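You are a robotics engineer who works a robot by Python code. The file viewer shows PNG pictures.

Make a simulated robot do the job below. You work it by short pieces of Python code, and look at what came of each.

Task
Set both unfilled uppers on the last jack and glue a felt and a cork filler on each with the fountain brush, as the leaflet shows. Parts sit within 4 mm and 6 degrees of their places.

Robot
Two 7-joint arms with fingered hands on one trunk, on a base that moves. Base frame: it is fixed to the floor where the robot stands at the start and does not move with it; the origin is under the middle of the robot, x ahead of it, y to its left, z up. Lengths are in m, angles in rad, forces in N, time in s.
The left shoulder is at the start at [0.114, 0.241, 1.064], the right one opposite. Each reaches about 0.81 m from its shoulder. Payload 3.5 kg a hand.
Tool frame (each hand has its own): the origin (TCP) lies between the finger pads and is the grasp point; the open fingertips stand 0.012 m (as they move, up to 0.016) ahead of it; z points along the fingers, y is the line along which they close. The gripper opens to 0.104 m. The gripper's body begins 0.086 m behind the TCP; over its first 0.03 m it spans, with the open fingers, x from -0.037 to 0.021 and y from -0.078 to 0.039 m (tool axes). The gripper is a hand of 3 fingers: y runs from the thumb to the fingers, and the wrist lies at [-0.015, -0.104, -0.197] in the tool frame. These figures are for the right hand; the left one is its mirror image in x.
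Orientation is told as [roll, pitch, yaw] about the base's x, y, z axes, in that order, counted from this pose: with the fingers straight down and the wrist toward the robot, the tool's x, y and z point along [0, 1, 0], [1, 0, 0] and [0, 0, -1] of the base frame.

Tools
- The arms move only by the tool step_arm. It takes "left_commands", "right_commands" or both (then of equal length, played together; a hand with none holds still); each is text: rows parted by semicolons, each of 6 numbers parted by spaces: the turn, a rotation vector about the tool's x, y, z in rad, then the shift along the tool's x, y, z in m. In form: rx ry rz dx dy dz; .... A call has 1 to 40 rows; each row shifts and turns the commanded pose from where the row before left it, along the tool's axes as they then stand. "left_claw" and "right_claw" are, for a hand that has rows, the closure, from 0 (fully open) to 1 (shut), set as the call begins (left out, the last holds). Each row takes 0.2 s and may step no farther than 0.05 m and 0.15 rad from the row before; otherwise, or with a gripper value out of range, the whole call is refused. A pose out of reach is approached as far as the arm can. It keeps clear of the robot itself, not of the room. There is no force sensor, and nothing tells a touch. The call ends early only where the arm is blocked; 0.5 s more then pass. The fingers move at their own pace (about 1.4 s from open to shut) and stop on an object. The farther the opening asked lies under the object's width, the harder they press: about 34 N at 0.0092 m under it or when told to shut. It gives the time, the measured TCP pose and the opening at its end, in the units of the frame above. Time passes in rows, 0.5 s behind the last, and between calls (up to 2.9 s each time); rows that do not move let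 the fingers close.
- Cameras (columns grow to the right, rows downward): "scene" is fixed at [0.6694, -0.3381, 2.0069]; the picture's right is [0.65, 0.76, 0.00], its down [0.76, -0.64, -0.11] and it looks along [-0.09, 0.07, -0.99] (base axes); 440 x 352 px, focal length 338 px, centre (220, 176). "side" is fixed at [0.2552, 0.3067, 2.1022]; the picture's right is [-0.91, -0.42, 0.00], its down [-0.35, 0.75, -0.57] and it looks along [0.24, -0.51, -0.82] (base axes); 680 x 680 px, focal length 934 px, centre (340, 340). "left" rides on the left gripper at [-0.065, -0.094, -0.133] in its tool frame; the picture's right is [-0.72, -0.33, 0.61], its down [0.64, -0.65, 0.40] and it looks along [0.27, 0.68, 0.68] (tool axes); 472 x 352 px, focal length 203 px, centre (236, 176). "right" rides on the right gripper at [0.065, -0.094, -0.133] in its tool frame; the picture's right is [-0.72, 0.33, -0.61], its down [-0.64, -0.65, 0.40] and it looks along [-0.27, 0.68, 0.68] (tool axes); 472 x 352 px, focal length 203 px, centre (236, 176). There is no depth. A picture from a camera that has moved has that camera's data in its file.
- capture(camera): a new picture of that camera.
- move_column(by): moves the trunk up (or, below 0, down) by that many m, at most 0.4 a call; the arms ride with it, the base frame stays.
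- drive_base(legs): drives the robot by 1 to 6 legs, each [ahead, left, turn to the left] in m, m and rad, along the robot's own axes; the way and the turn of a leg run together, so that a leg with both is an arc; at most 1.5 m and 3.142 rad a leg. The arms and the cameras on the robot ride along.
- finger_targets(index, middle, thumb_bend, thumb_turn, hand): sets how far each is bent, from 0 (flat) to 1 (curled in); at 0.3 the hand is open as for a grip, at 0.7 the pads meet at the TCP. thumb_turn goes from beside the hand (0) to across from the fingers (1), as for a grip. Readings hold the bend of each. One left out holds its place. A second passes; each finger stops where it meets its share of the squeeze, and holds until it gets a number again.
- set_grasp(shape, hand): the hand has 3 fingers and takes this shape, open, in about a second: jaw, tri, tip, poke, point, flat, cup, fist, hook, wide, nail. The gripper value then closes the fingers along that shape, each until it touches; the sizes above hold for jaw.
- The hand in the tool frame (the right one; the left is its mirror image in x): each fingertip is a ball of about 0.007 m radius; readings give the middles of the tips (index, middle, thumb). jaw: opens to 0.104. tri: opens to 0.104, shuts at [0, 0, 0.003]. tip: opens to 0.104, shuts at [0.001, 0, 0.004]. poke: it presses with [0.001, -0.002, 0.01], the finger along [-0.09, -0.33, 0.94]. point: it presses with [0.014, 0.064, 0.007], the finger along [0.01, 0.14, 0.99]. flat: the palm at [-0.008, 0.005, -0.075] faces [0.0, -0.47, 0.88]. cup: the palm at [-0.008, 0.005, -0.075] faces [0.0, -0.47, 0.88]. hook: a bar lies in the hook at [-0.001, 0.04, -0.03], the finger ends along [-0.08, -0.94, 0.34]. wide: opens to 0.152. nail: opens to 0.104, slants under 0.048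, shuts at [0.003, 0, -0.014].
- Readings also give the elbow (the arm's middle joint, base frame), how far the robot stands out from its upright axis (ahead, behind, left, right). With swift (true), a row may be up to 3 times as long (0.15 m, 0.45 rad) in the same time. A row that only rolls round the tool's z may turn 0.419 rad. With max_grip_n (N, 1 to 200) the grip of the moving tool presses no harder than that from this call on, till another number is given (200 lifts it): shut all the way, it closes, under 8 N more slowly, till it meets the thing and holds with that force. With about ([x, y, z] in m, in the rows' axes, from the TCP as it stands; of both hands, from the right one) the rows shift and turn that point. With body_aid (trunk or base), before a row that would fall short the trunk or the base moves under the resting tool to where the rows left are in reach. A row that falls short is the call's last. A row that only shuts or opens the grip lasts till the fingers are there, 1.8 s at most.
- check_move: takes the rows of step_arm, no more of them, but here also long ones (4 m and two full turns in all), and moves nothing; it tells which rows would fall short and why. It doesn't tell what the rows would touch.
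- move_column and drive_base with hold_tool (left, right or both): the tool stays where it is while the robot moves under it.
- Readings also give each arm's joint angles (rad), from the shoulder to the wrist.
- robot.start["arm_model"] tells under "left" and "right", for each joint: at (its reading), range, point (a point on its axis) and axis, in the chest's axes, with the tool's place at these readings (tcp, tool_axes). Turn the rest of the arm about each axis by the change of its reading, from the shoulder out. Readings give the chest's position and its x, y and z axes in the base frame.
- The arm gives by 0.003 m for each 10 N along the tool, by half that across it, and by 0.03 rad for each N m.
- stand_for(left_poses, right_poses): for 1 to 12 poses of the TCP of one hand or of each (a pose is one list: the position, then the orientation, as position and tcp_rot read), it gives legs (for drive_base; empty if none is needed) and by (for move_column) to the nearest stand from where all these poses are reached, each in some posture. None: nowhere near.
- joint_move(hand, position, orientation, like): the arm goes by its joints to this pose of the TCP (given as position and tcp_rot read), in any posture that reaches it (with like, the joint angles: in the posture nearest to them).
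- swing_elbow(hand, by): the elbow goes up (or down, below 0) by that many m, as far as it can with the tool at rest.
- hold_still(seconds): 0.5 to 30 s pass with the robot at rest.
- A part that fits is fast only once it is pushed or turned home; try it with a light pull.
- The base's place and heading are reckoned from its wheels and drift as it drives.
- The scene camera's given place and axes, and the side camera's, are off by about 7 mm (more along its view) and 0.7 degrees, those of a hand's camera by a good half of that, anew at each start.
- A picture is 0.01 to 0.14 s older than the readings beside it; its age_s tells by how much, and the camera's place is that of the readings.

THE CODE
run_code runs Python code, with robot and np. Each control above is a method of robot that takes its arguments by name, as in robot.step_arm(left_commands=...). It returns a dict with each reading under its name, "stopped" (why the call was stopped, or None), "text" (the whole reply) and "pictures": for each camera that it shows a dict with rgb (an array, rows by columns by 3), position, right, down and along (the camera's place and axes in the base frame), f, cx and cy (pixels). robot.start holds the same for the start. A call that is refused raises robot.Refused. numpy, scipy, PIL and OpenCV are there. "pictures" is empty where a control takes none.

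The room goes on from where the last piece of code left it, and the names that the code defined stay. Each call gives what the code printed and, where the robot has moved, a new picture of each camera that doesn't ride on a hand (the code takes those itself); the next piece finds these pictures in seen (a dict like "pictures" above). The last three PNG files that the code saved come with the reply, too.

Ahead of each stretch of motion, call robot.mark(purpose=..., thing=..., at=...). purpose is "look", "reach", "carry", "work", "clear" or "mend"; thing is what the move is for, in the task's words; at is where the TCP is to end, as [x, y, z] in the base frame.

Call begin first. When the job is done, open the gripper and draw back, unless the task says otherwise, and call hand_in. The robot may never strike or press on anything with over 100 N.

Request:
begin()

```text
The code runs in /workdir/runs/start0.
time: 0.0
left_position: [0.4726, -0.0033, 1.3362]
left_tcp_rot: [-0.001, 0.0, 0.002]
left_opening: 0.1034
left_shape: jaw
left_bend: [0.3, 0.3, 0.3, 0.97]
left_fingertips: [[-0.0047, 0.0581, 0.003], [0.0104, 0.0588, 0.004], [0.0008, -0.0587, 0.0014]]
left_joint angles: [2.822, -0.237, -1.138, 0.391, 1.375, -2.011, 0.656]
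left_elbow: [0.2614, 0.1425, 1.3105]
right_position: [0.3708, -0.4302, 1.2471]
right_tcp_rot: [0.0, 0.0, 0.001]
right_opening: 0.1035
right_shape: jaw
right_bend: [0.3, 0.3, 0.3, 0.97]
right_fingertips: [[0.0059, 0.0585, 0.0031], [-0.0109, 0.0589, 0.0039], [-0.0002, -0.0592, 0.0023]]
right_joint angles: [0.656, 2.222, 0.367, 1.534, 2.197, -1.632, 0.188]
right_elbow: [0.0665, -0.474, 1.2518]
trunk travel left (down, up): [-0.164, 0.59]
robot x, y, heading: [-0.0028, 0.0, -0.003]
stands out: [0.549, 0.24, 0.304, 0.545]
chest position: [0.0945, 0.0006, 1.0704]
chest axes: [[0.9651, 0.0, -0.2619], [0.0, 1.0, 0.0], [0.2619, 0.0, 0.9651]]
at 0 s; pictures: scene, side
```

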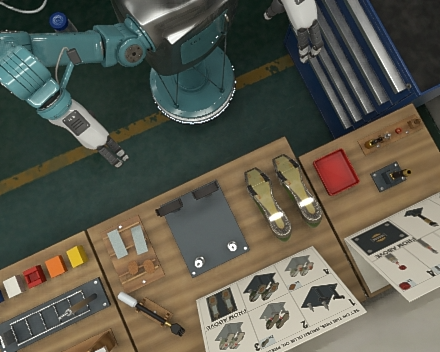

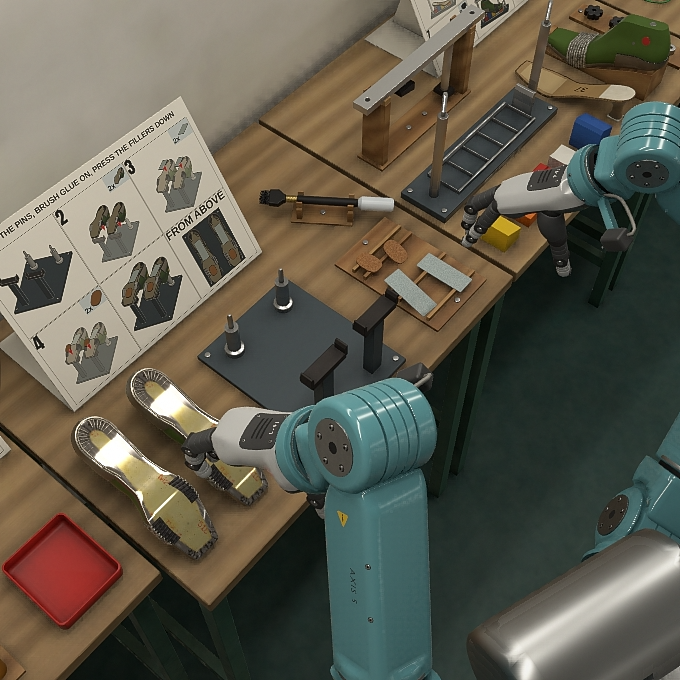

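```python
from PIL import Image
import json
print({k:v for k,v in robot.start.items() if k not in ('pictures','text')})
P=robot.start['pictures']
for k,v in P.items():
    print(k,{a:b for a,b in v.items() if a!='rgb'})
def crop(img,box,scale,name):
    im=Image.fromarray(img).crop(box); im=im.resize((int(im.width*scale),int(im.height*scale)),Image.LANCZOS); im.save(name); return im
crop(P['side']['rgb'],(0,80,280,420),4,'a.png')
crop(P['scene']['rgb'],(90,130,380,352),4,'b.png')
crop(P['side']['rgb'],(180,170,500,420),4,'c.png')
```

```text
{'stopped': None, 'time': 0.0, 'left_position': [0.4726, -0.0033, 1.3362], 'left_tcp_rot': [-0.001, 0.0, 0.002], 'left_opening': 0.1034, 'left_shape': 'jaw', 'left_bend': [0.3, 0.3, 0.3, 0.97], 'left_fingertips': [[-0.0047, 0.0581, 0.003], [0.0104, 0.0588, 0.004], [0.0008, -0.0587, 0.0014]], 'left_joint angles': [2.822, -0.237, -1.138, 0.391, 1.375, -2.011, 0.656], 'left_elbow': [0.2614, 0.1425, 1.3105], 'right_position': [0.3708, -0.4302, 1.2471], 'right_tcp_rot': [0.0, 0.0, 0.001], 'right_opening': 0.1035, 'right_shape': 'jaw', 'right_bend': [0.3, 0.3, 0.3, 0.97], 'right_fingertips': [[0.0059, 0.0585, 0.0031], [-0.0109, 0.0589, 0.0039], [-0.0002, -0.0592, 0.0023]], 'right_joint angles': [0.656, 2.222, 0.367, 1.534, 2.197, -1.632, 0.188], 'right_elbow': [0.0665, -0.474, 1.2518], 'trunk travel left (down, up)': [-0.164, 0.59], 'robot x, y, heading': [-0.0028, 0.0, -0.003], 'stands out': [0.549, 0.24, 0.304, 0.545], 'chest position': [0.0945, 0.0006, 1.0704], 'chest axes': [[0.9651, 0.0, -0.2619], [0.0, 1.0, 0.0], [0.2619, 0.0, 0.9651]], 'arm_model': {'left': {'at': [2.82272, -0.23649, -1.13743, 0.3906, 1.37462, -2.0101, 0.65677], 'range': [[-1.15192, 2.96706], [-0.40143, 2.56563], [-2.56563, 2.56563], [0.03491, 2.51327], [-2.86234,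 2.86234], [-2.00713, 2.00713], [-3.00197, 3.00197]], 'point': [[0.02, 0.1735, 0.0], [0.02, 0.2405, 0.0], [0.0476, 0.2193, 0.0835], [0.0986, 0.1445, 0.2764], [0.1236, 0.1162, 0.362], [0.1434, 0.0116, 0.5186], [0.1868, 0.0116, 0.4848]], 'axis': [[0.0, -1.0, 0.0], [-0.9496, 0.0, 0.3136], [-0.3048, 0.2343, -0.9231], [0.8309, -0.4082, -0.378], [-0.1047, 0.5525, -0.8269], [-0.374, -0.7923, -0.4821], [-0.7895, -0.0008, 0.6138]], 'slides': [False, False, False, False, False, False, False], 'tcp': [0.2958, -0.0034, 0.3554], 'tool_axes': [[-0.001, 1.0, 0.0], [0.9653, 0.0009, 0.2611], [0.2611, 0.0003, -0.9653]]}, 'right': {'at': [0.65572, 2.22215, 0.366, 1.53432, 2.19685, -1.63206, 0.18937], 'range': [[-1.15192, 2.96706], [-0.40143, 2.56563], [-2.56563, 2.56563], [0.03491, 2.51327], [-2.86234, 2.86234], [-2.00713, 2.00713], [-3.00197, 3.00197]], 'point': [[0.02, -0.1735, 0.0], [0.02, -0.2405, 0.0], [-0.0134, -0.3125, 0.0435], [-0.0752, -0.4741, 0.1678], [-0.0372, -0.4805, 0.2531], [0.0674, -0.4449, 0.4068], [0.1109, -0.4449, 0.3731]], 'axis': [[0.0, -1.0, 0.0], [-0.7926, 0.0, -0.6098], [-0.3697, -0.7952, 0.4806], [-0.7364, 0.5662, 0.3703], [0.5527, 0.1878, 0.812], [0.1153, -0.9821, 0.1486], [0.79, -0.0001, -0.6131]], 'slides': [False, False, False, False, False, False, False], 'tcp': [0.2199, -0.4298, 0.2438], 'tool_axes': [[0.0001, 1.0, 0.0], [0.9651, -0.0001, 0.2619], [0.2619, 0.0, -0.9651]]}}}
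scene {'position': array([ 0.6694, -0.3381,  2.0069]), 'right': array([0.6466, 0.7629, 0.    ]), 'down': array([ 0.7581, -0.6425, -0.1121]), 'along': array([-0.0855,  0.0725, -0.9937]), 'f': 337.7, 'cx': 220.0, 'cy': 176.0, 'age_s': 0.032}
right {'position': array([ 0.2761, -0.3649,  1.38  ]), 'right': array([ 0.3265, -0.7192,  0.6134]), 'down': array([-0.6533, -0.6407, -0.4034]), 'along': array([ 0.6831, -0.2689, -0.6789]), 'f': 202.6, 'cx': 236.0, 'cy': 176.0, 'age_s': 0.053}
left {'position': array([ 0.3776, -0.068 ,  1.4687]), 'right': array([-0.3258, -0.7194, -0.6135]), 'down': array([-0.6531,  0.6405, -0.4041]), 'along': array([ 0.6836,  0.269 , -0.6784]), 'f': 202.6, 'cx': 236.0, 'cy': 176.0, 'age_s': 0.025}
side {'position': array([0.2552, 0.3067, 2.1022]), 'right': array([-0.9057, -0.424 ,  0.    ]), 'down': array([-0.349 ,  0.7455, -0.5678]), 'along': array([ 0.2408, -0.5143, -0.8231]), 'f': 934.1, 'cx': 340.0, 'cy': 340.0, 'age_s': 0.045}
at 0 s; pictures: a.png, b.png, c.png
```

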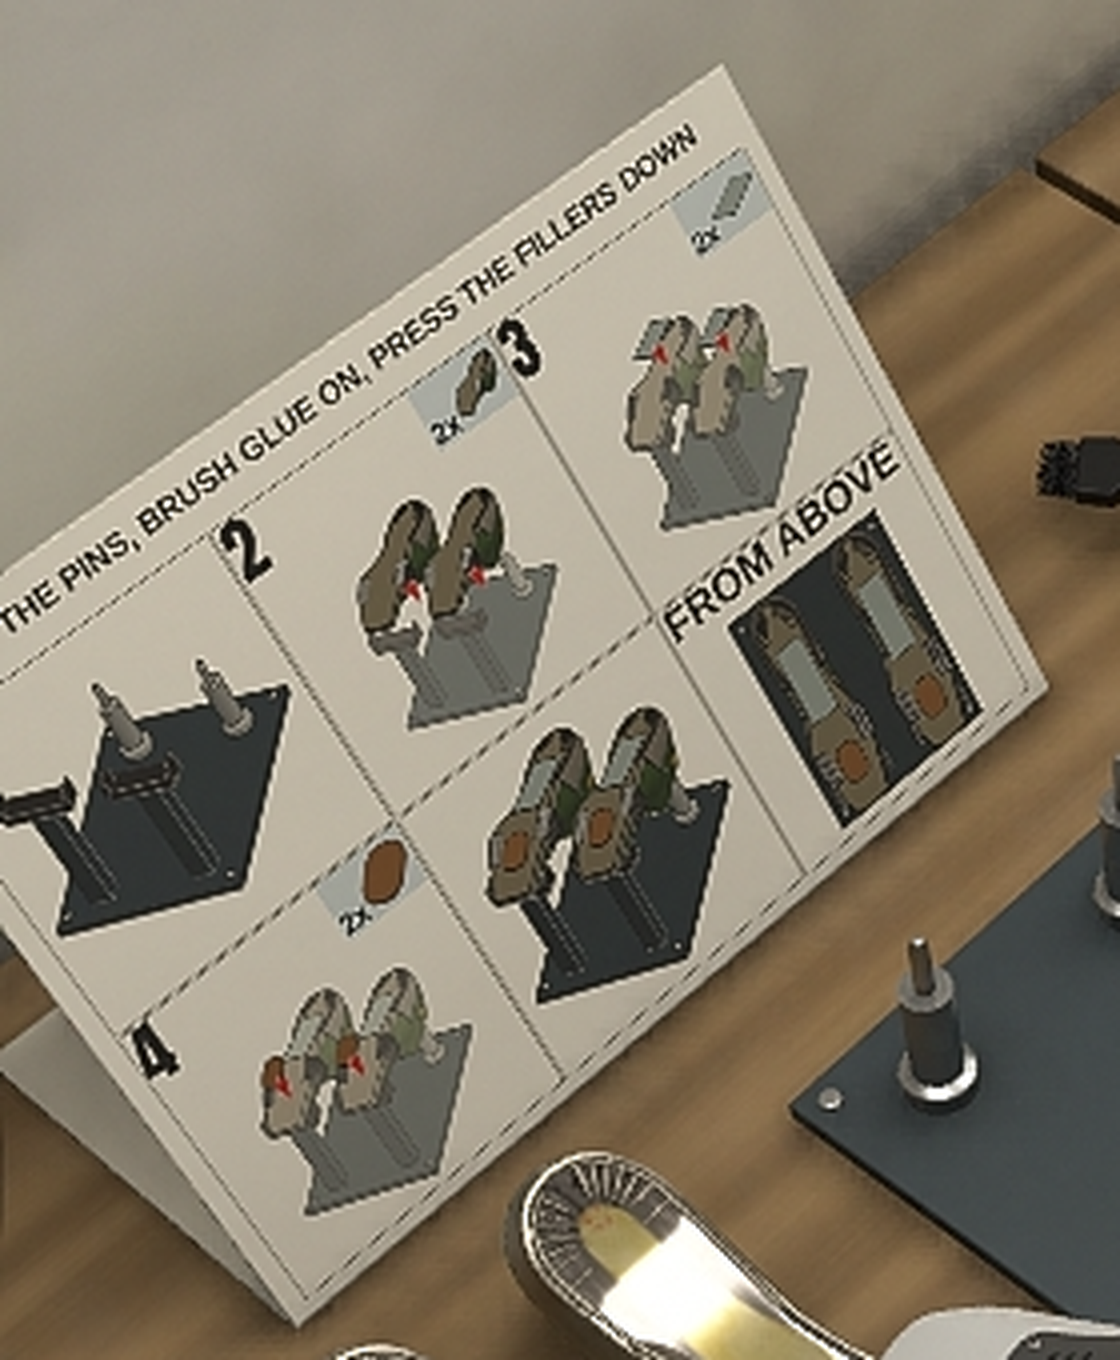

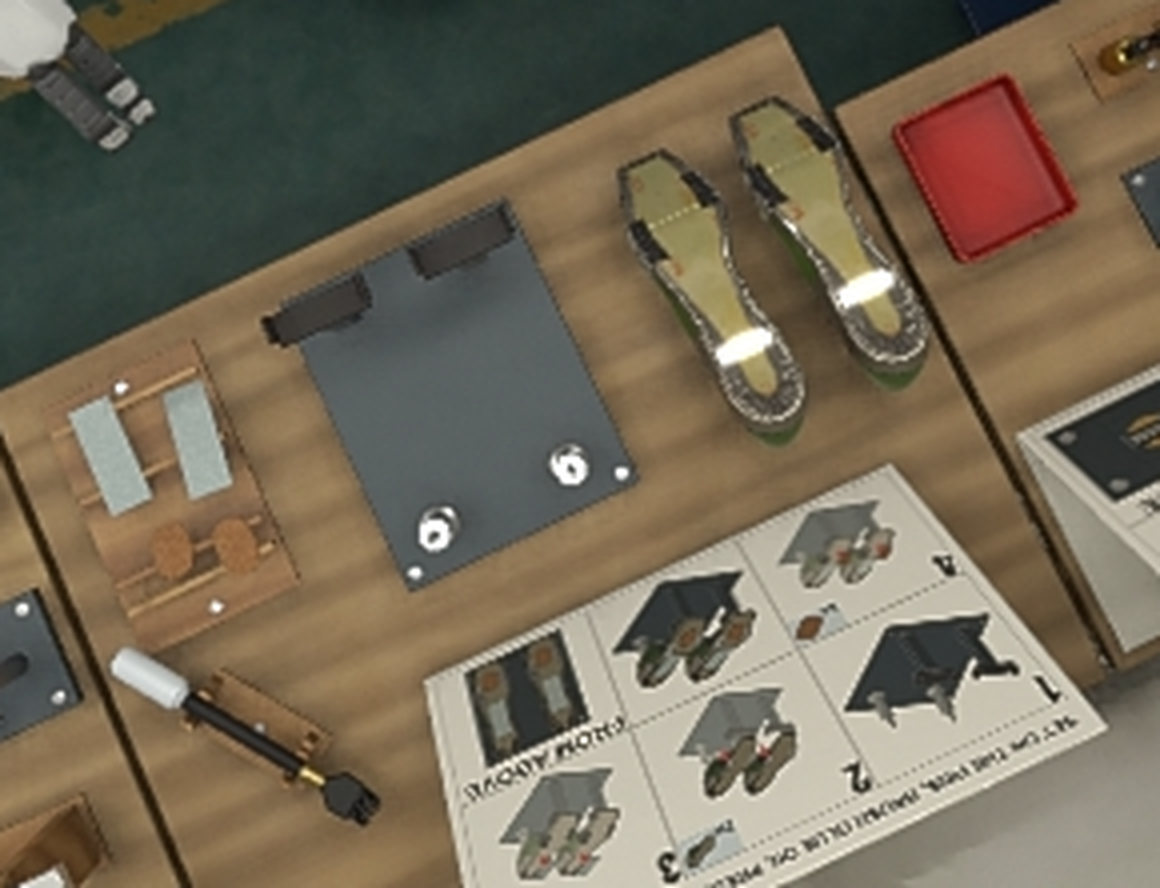

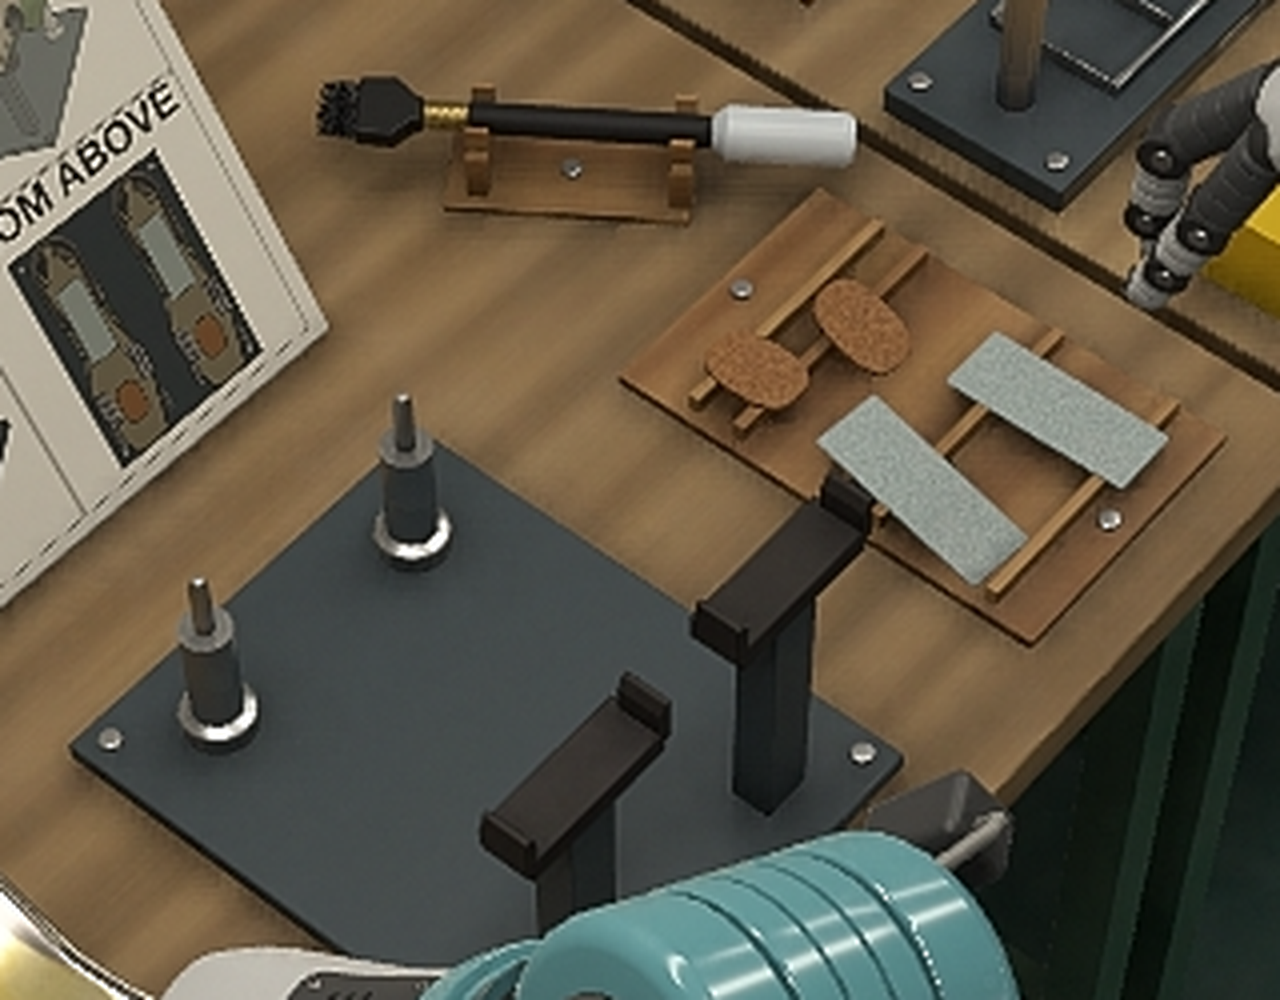

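```python
crop(P['left']['rgb'],(0,0,472,352),2.5,'a.png')
crop(P['right']['rgb'],(0,0,472,352),2.5,'b.png')
crop(P['side']['rgb'],(50,340,300,590),5,'c.png')
```

```text
at 0 s; pictures: a.png, b.png, c.png
```

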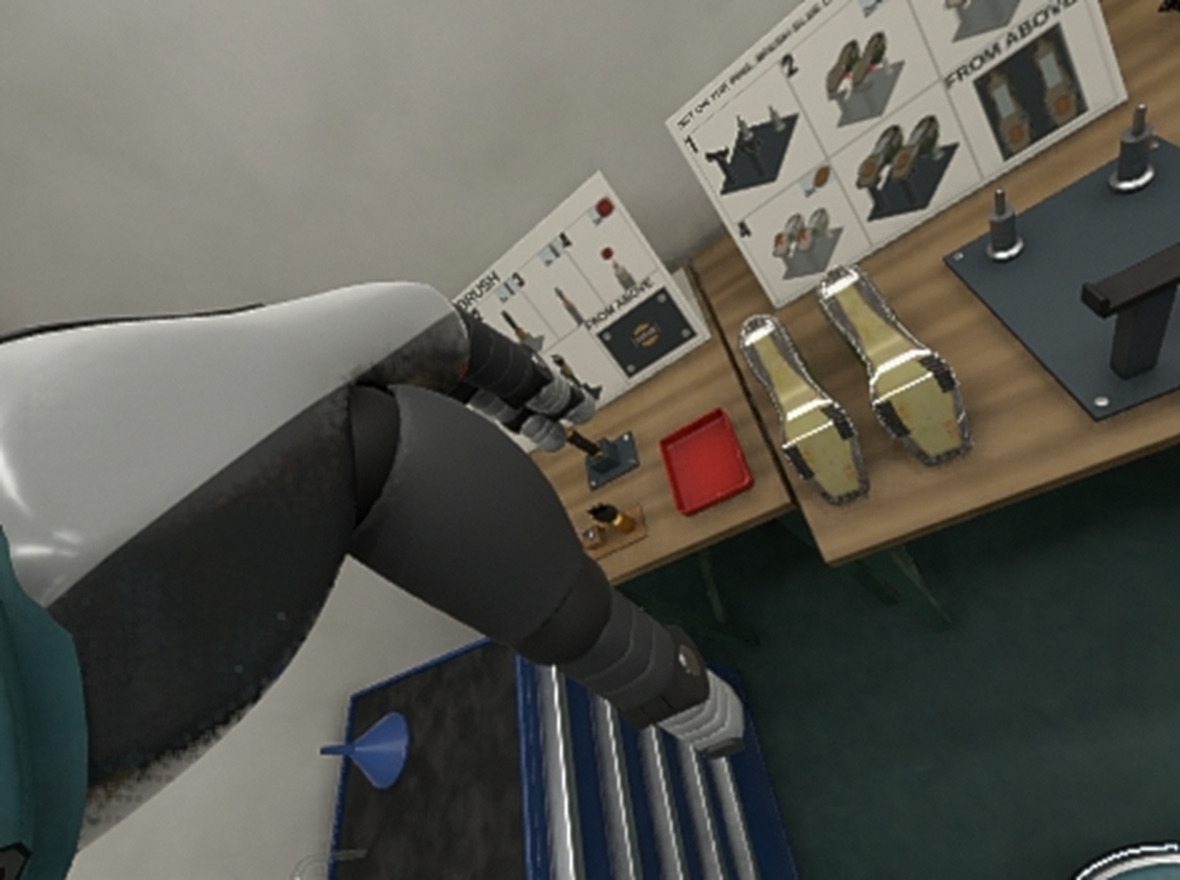

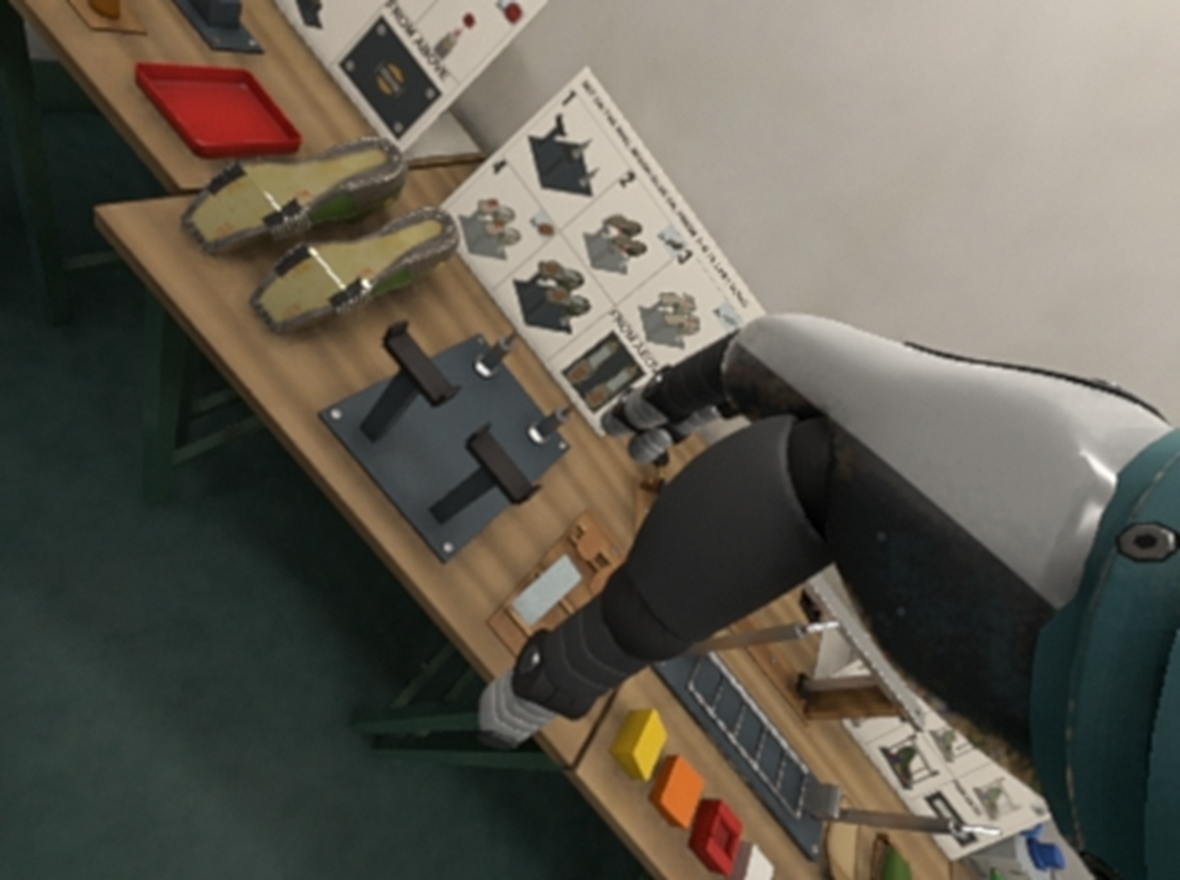

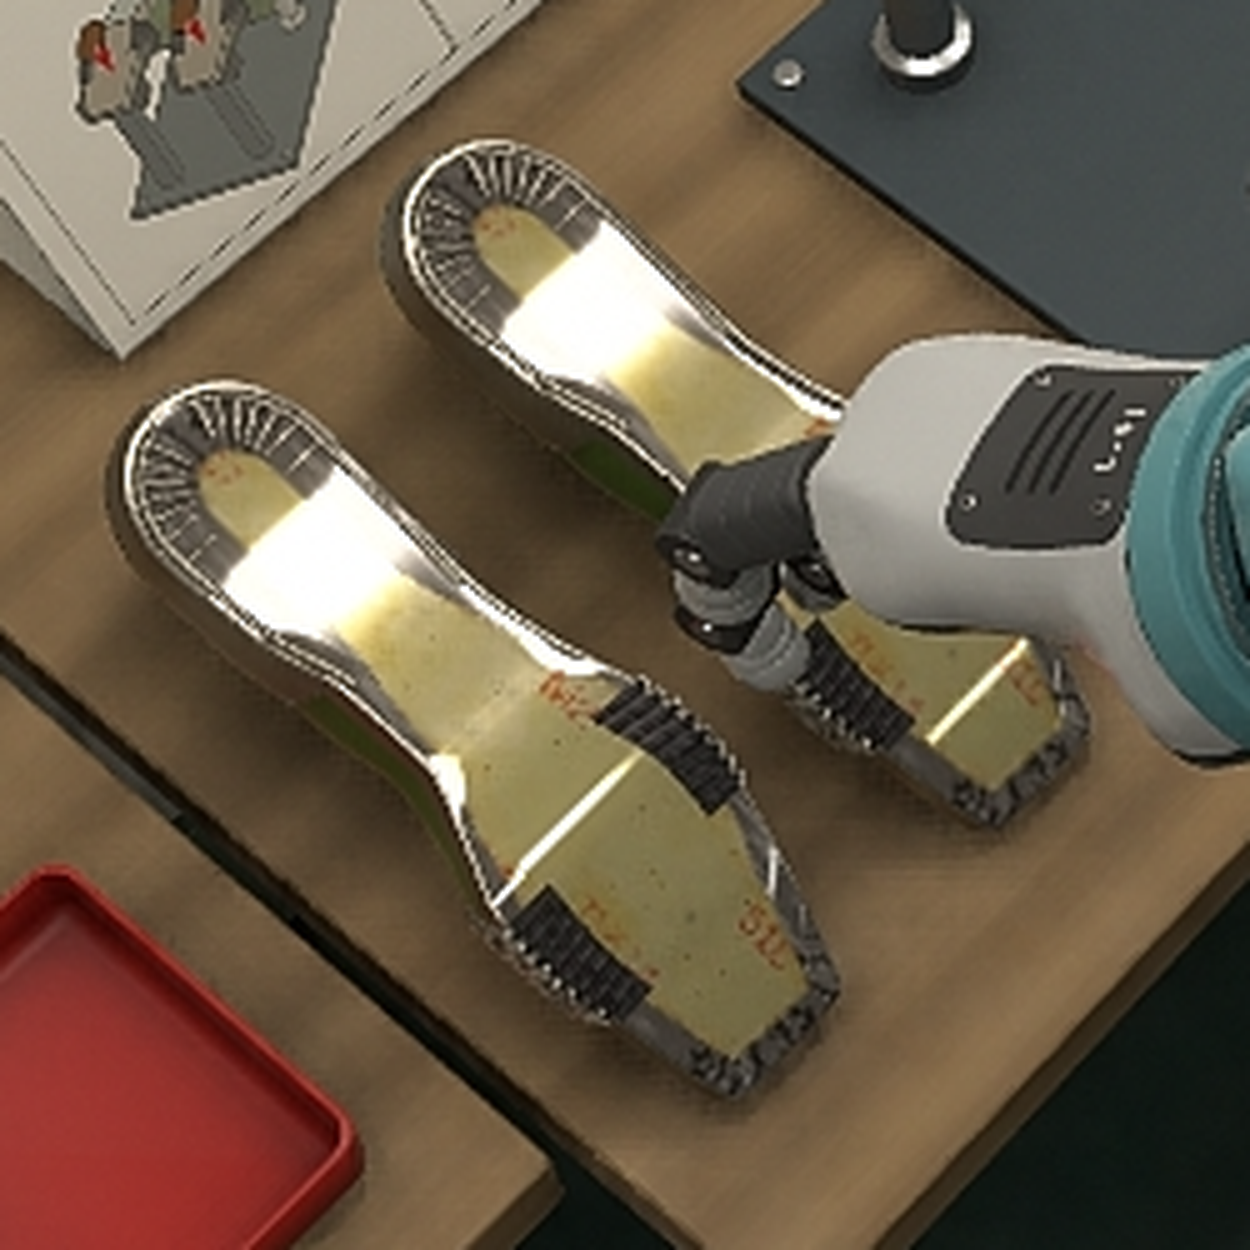

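```python
from PIL import ImageDraw
import cv2, scipy
from scipy.spatial.transform import Rotation as Rot
from scipy.optimize import least_squares
def zoom(img,box,scale,name=None,step=10,pts=None,gamma=1.0,grid=True,lines=None):
    x0,y0,x1,y1=box
    a=img.astype(float)/255
    if gamma!=1: a=a**gamma
    im=Image.fromarray((a*255).astype(np.uint8)).crop(box); im=im.resize((int(im.width*scale),int(im.height*scale)),Image.BICUBIC)
    d=ImageDraw.Draw(im,'RGBA')
    # pixel-centre convention: integer coordinate = pixel centre
    T=lambda u,v:((u-x0+0.5)*scale,(v-y0+0.5)*scale)
    if grid:
        for u in range((x0+step-1)//step*step,x1,step):
            X=T(u,0)[0]; d.line([(X,0),(X,im.height)],fill=(0,255,255,50)); d.text((X+2,2),str(u),fill=(255,255,0,255))
        for v in range((y0+step-1)//step*step,y1,step):
            Y=T(0,v)[1]; d.line([(0,Y),(im.width,Y)],fill=(0,255,255,50)); d.text((2,Y+2),str(v),fill=(255,255,0,255))
    if pts is not None:
        for p in pts:
            X,Y=T(p[0],p[1]); d.ellipse([X-2,Y-2,X+2,Y+2],fill=(255,0,0,255))
    if lines is not None:
        for L in lines:
            d.line([T(p[0],p[1]) for p in L],fill=(255,0,255,200))
    if name: im.save(name)
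    return im
c1=robot.capture(camera='side')
print(c1.keys())
s2=c1['pictures']['side']['rgb']
print(np.abs(s2.astype(int)-P['side']['rgb']).mean())
zoom(P['side']['rgb'],(190,255,410,410),6,'a.png')
zoom(P['scene']['rgb'],(100,170,260,290),8,'b.png')
zoom(P['right']['rgb'],(110,110,260,270),7,'c.png')
```

```text
dict_keys(['stopped', 'text', 'taken', 'pictures'])
0.798306660899654
at 0 s; pictures: a.png, b.png, c.png
```

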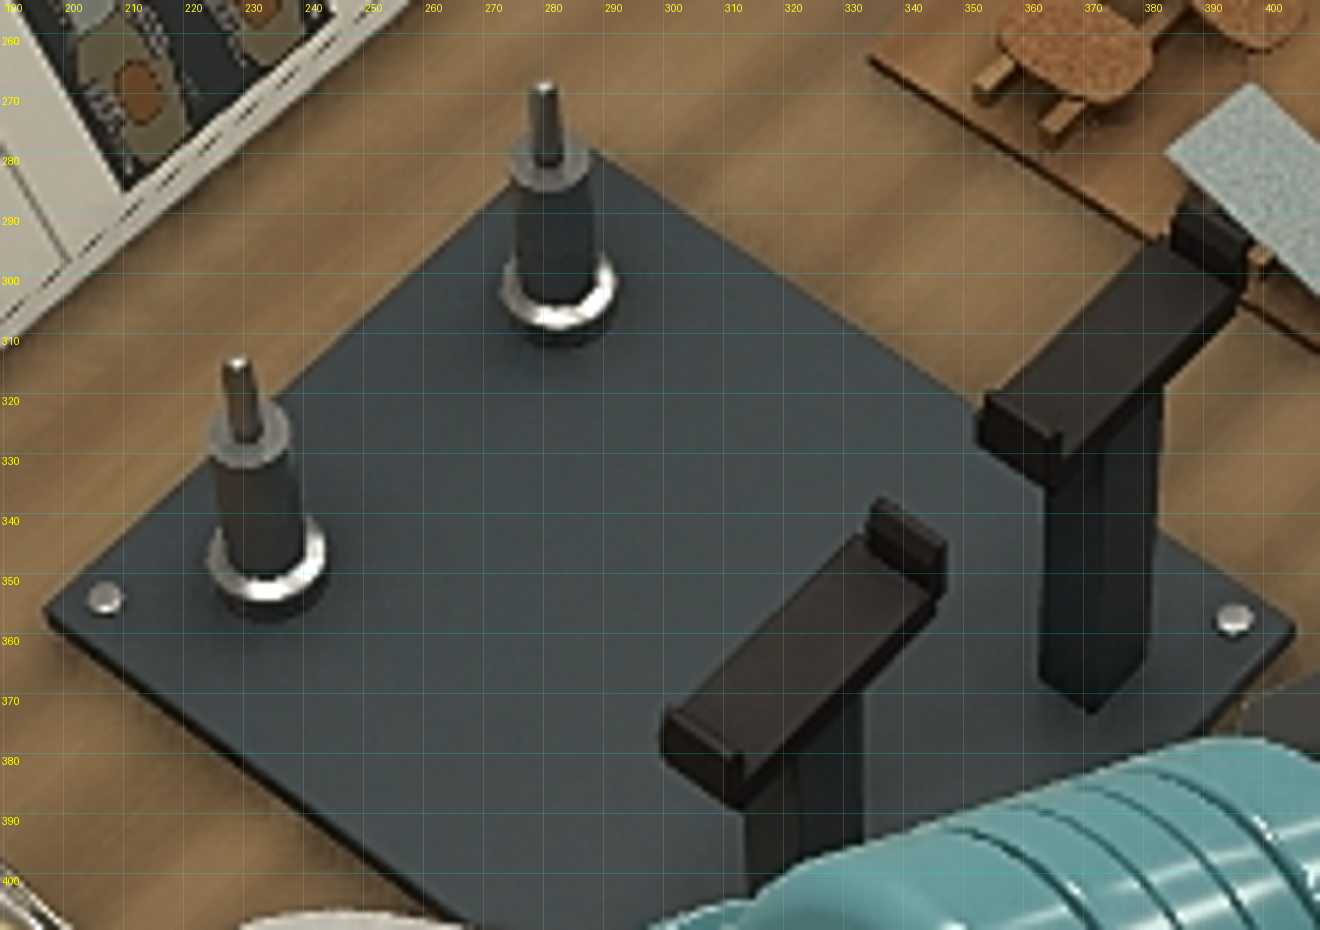

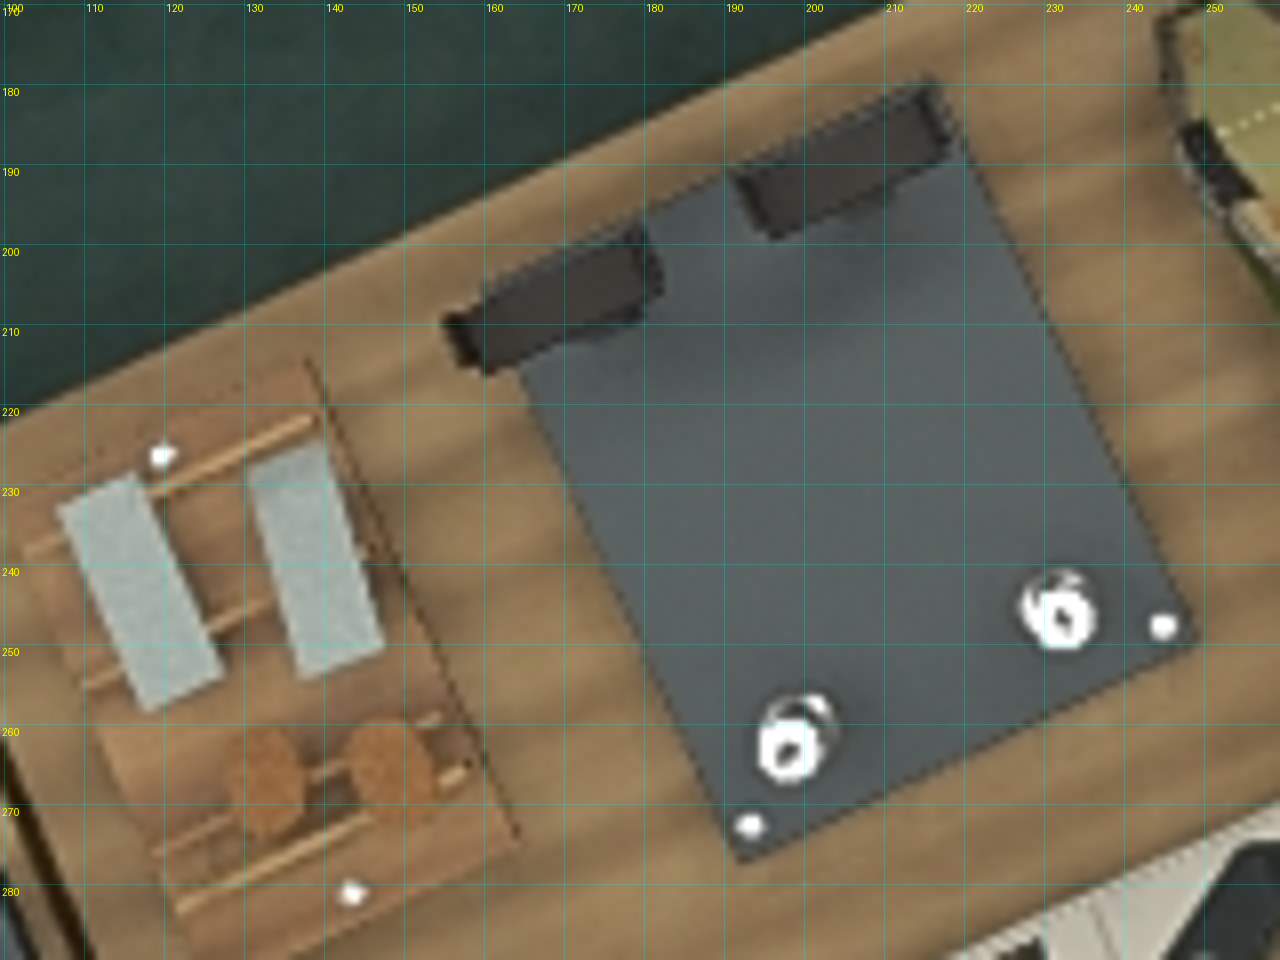

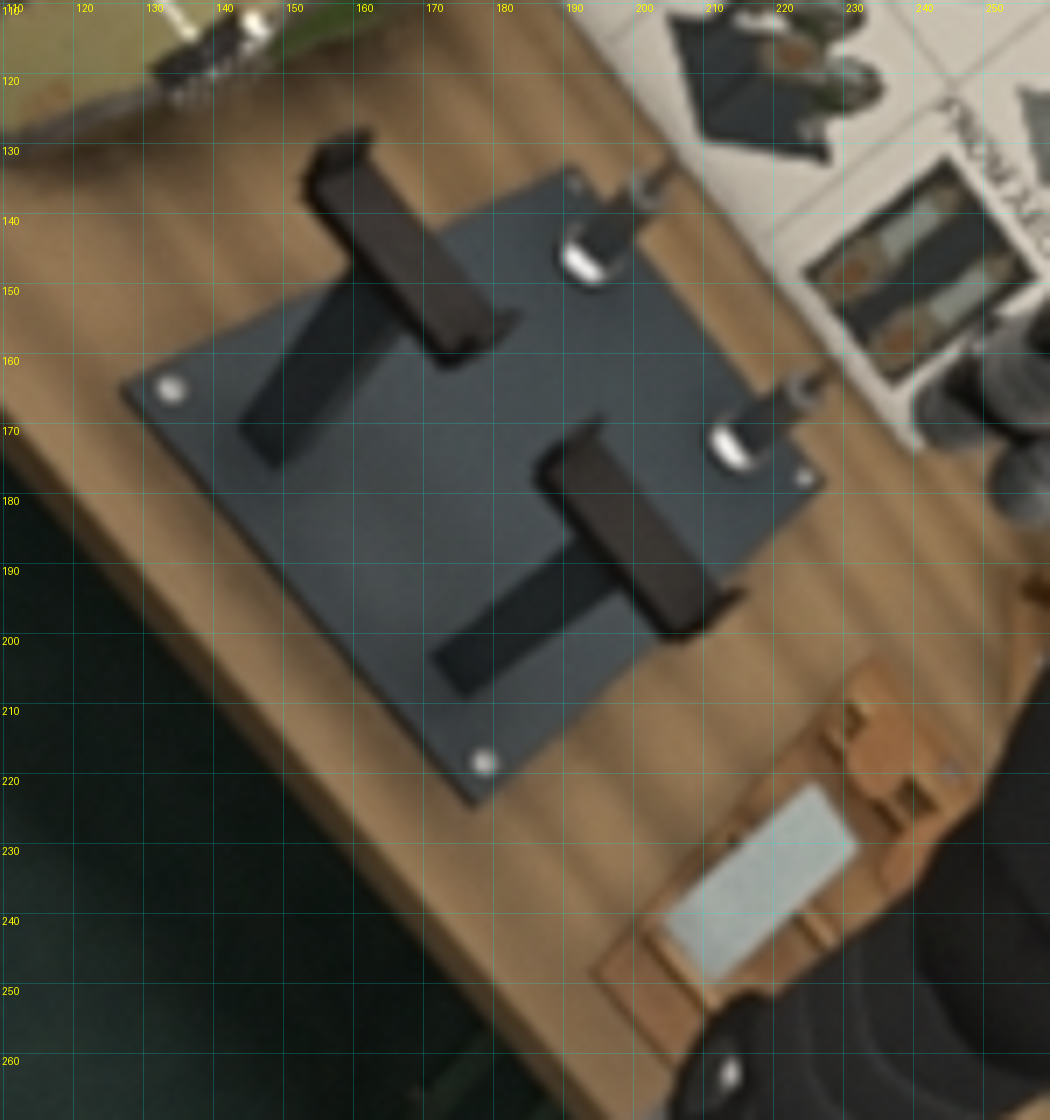

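```python
zoom(P['left']['rgb'],(280,30,472,235),6,'a.png')
zoom(P['side']['rgb'],(325,205,495,340),8,'b.png')
zoom(P['scene']['rgb'],(235,130,365,250),10,'c.png')
```

```text
at 0 s; pictures: a.png, b.png, c.png
```

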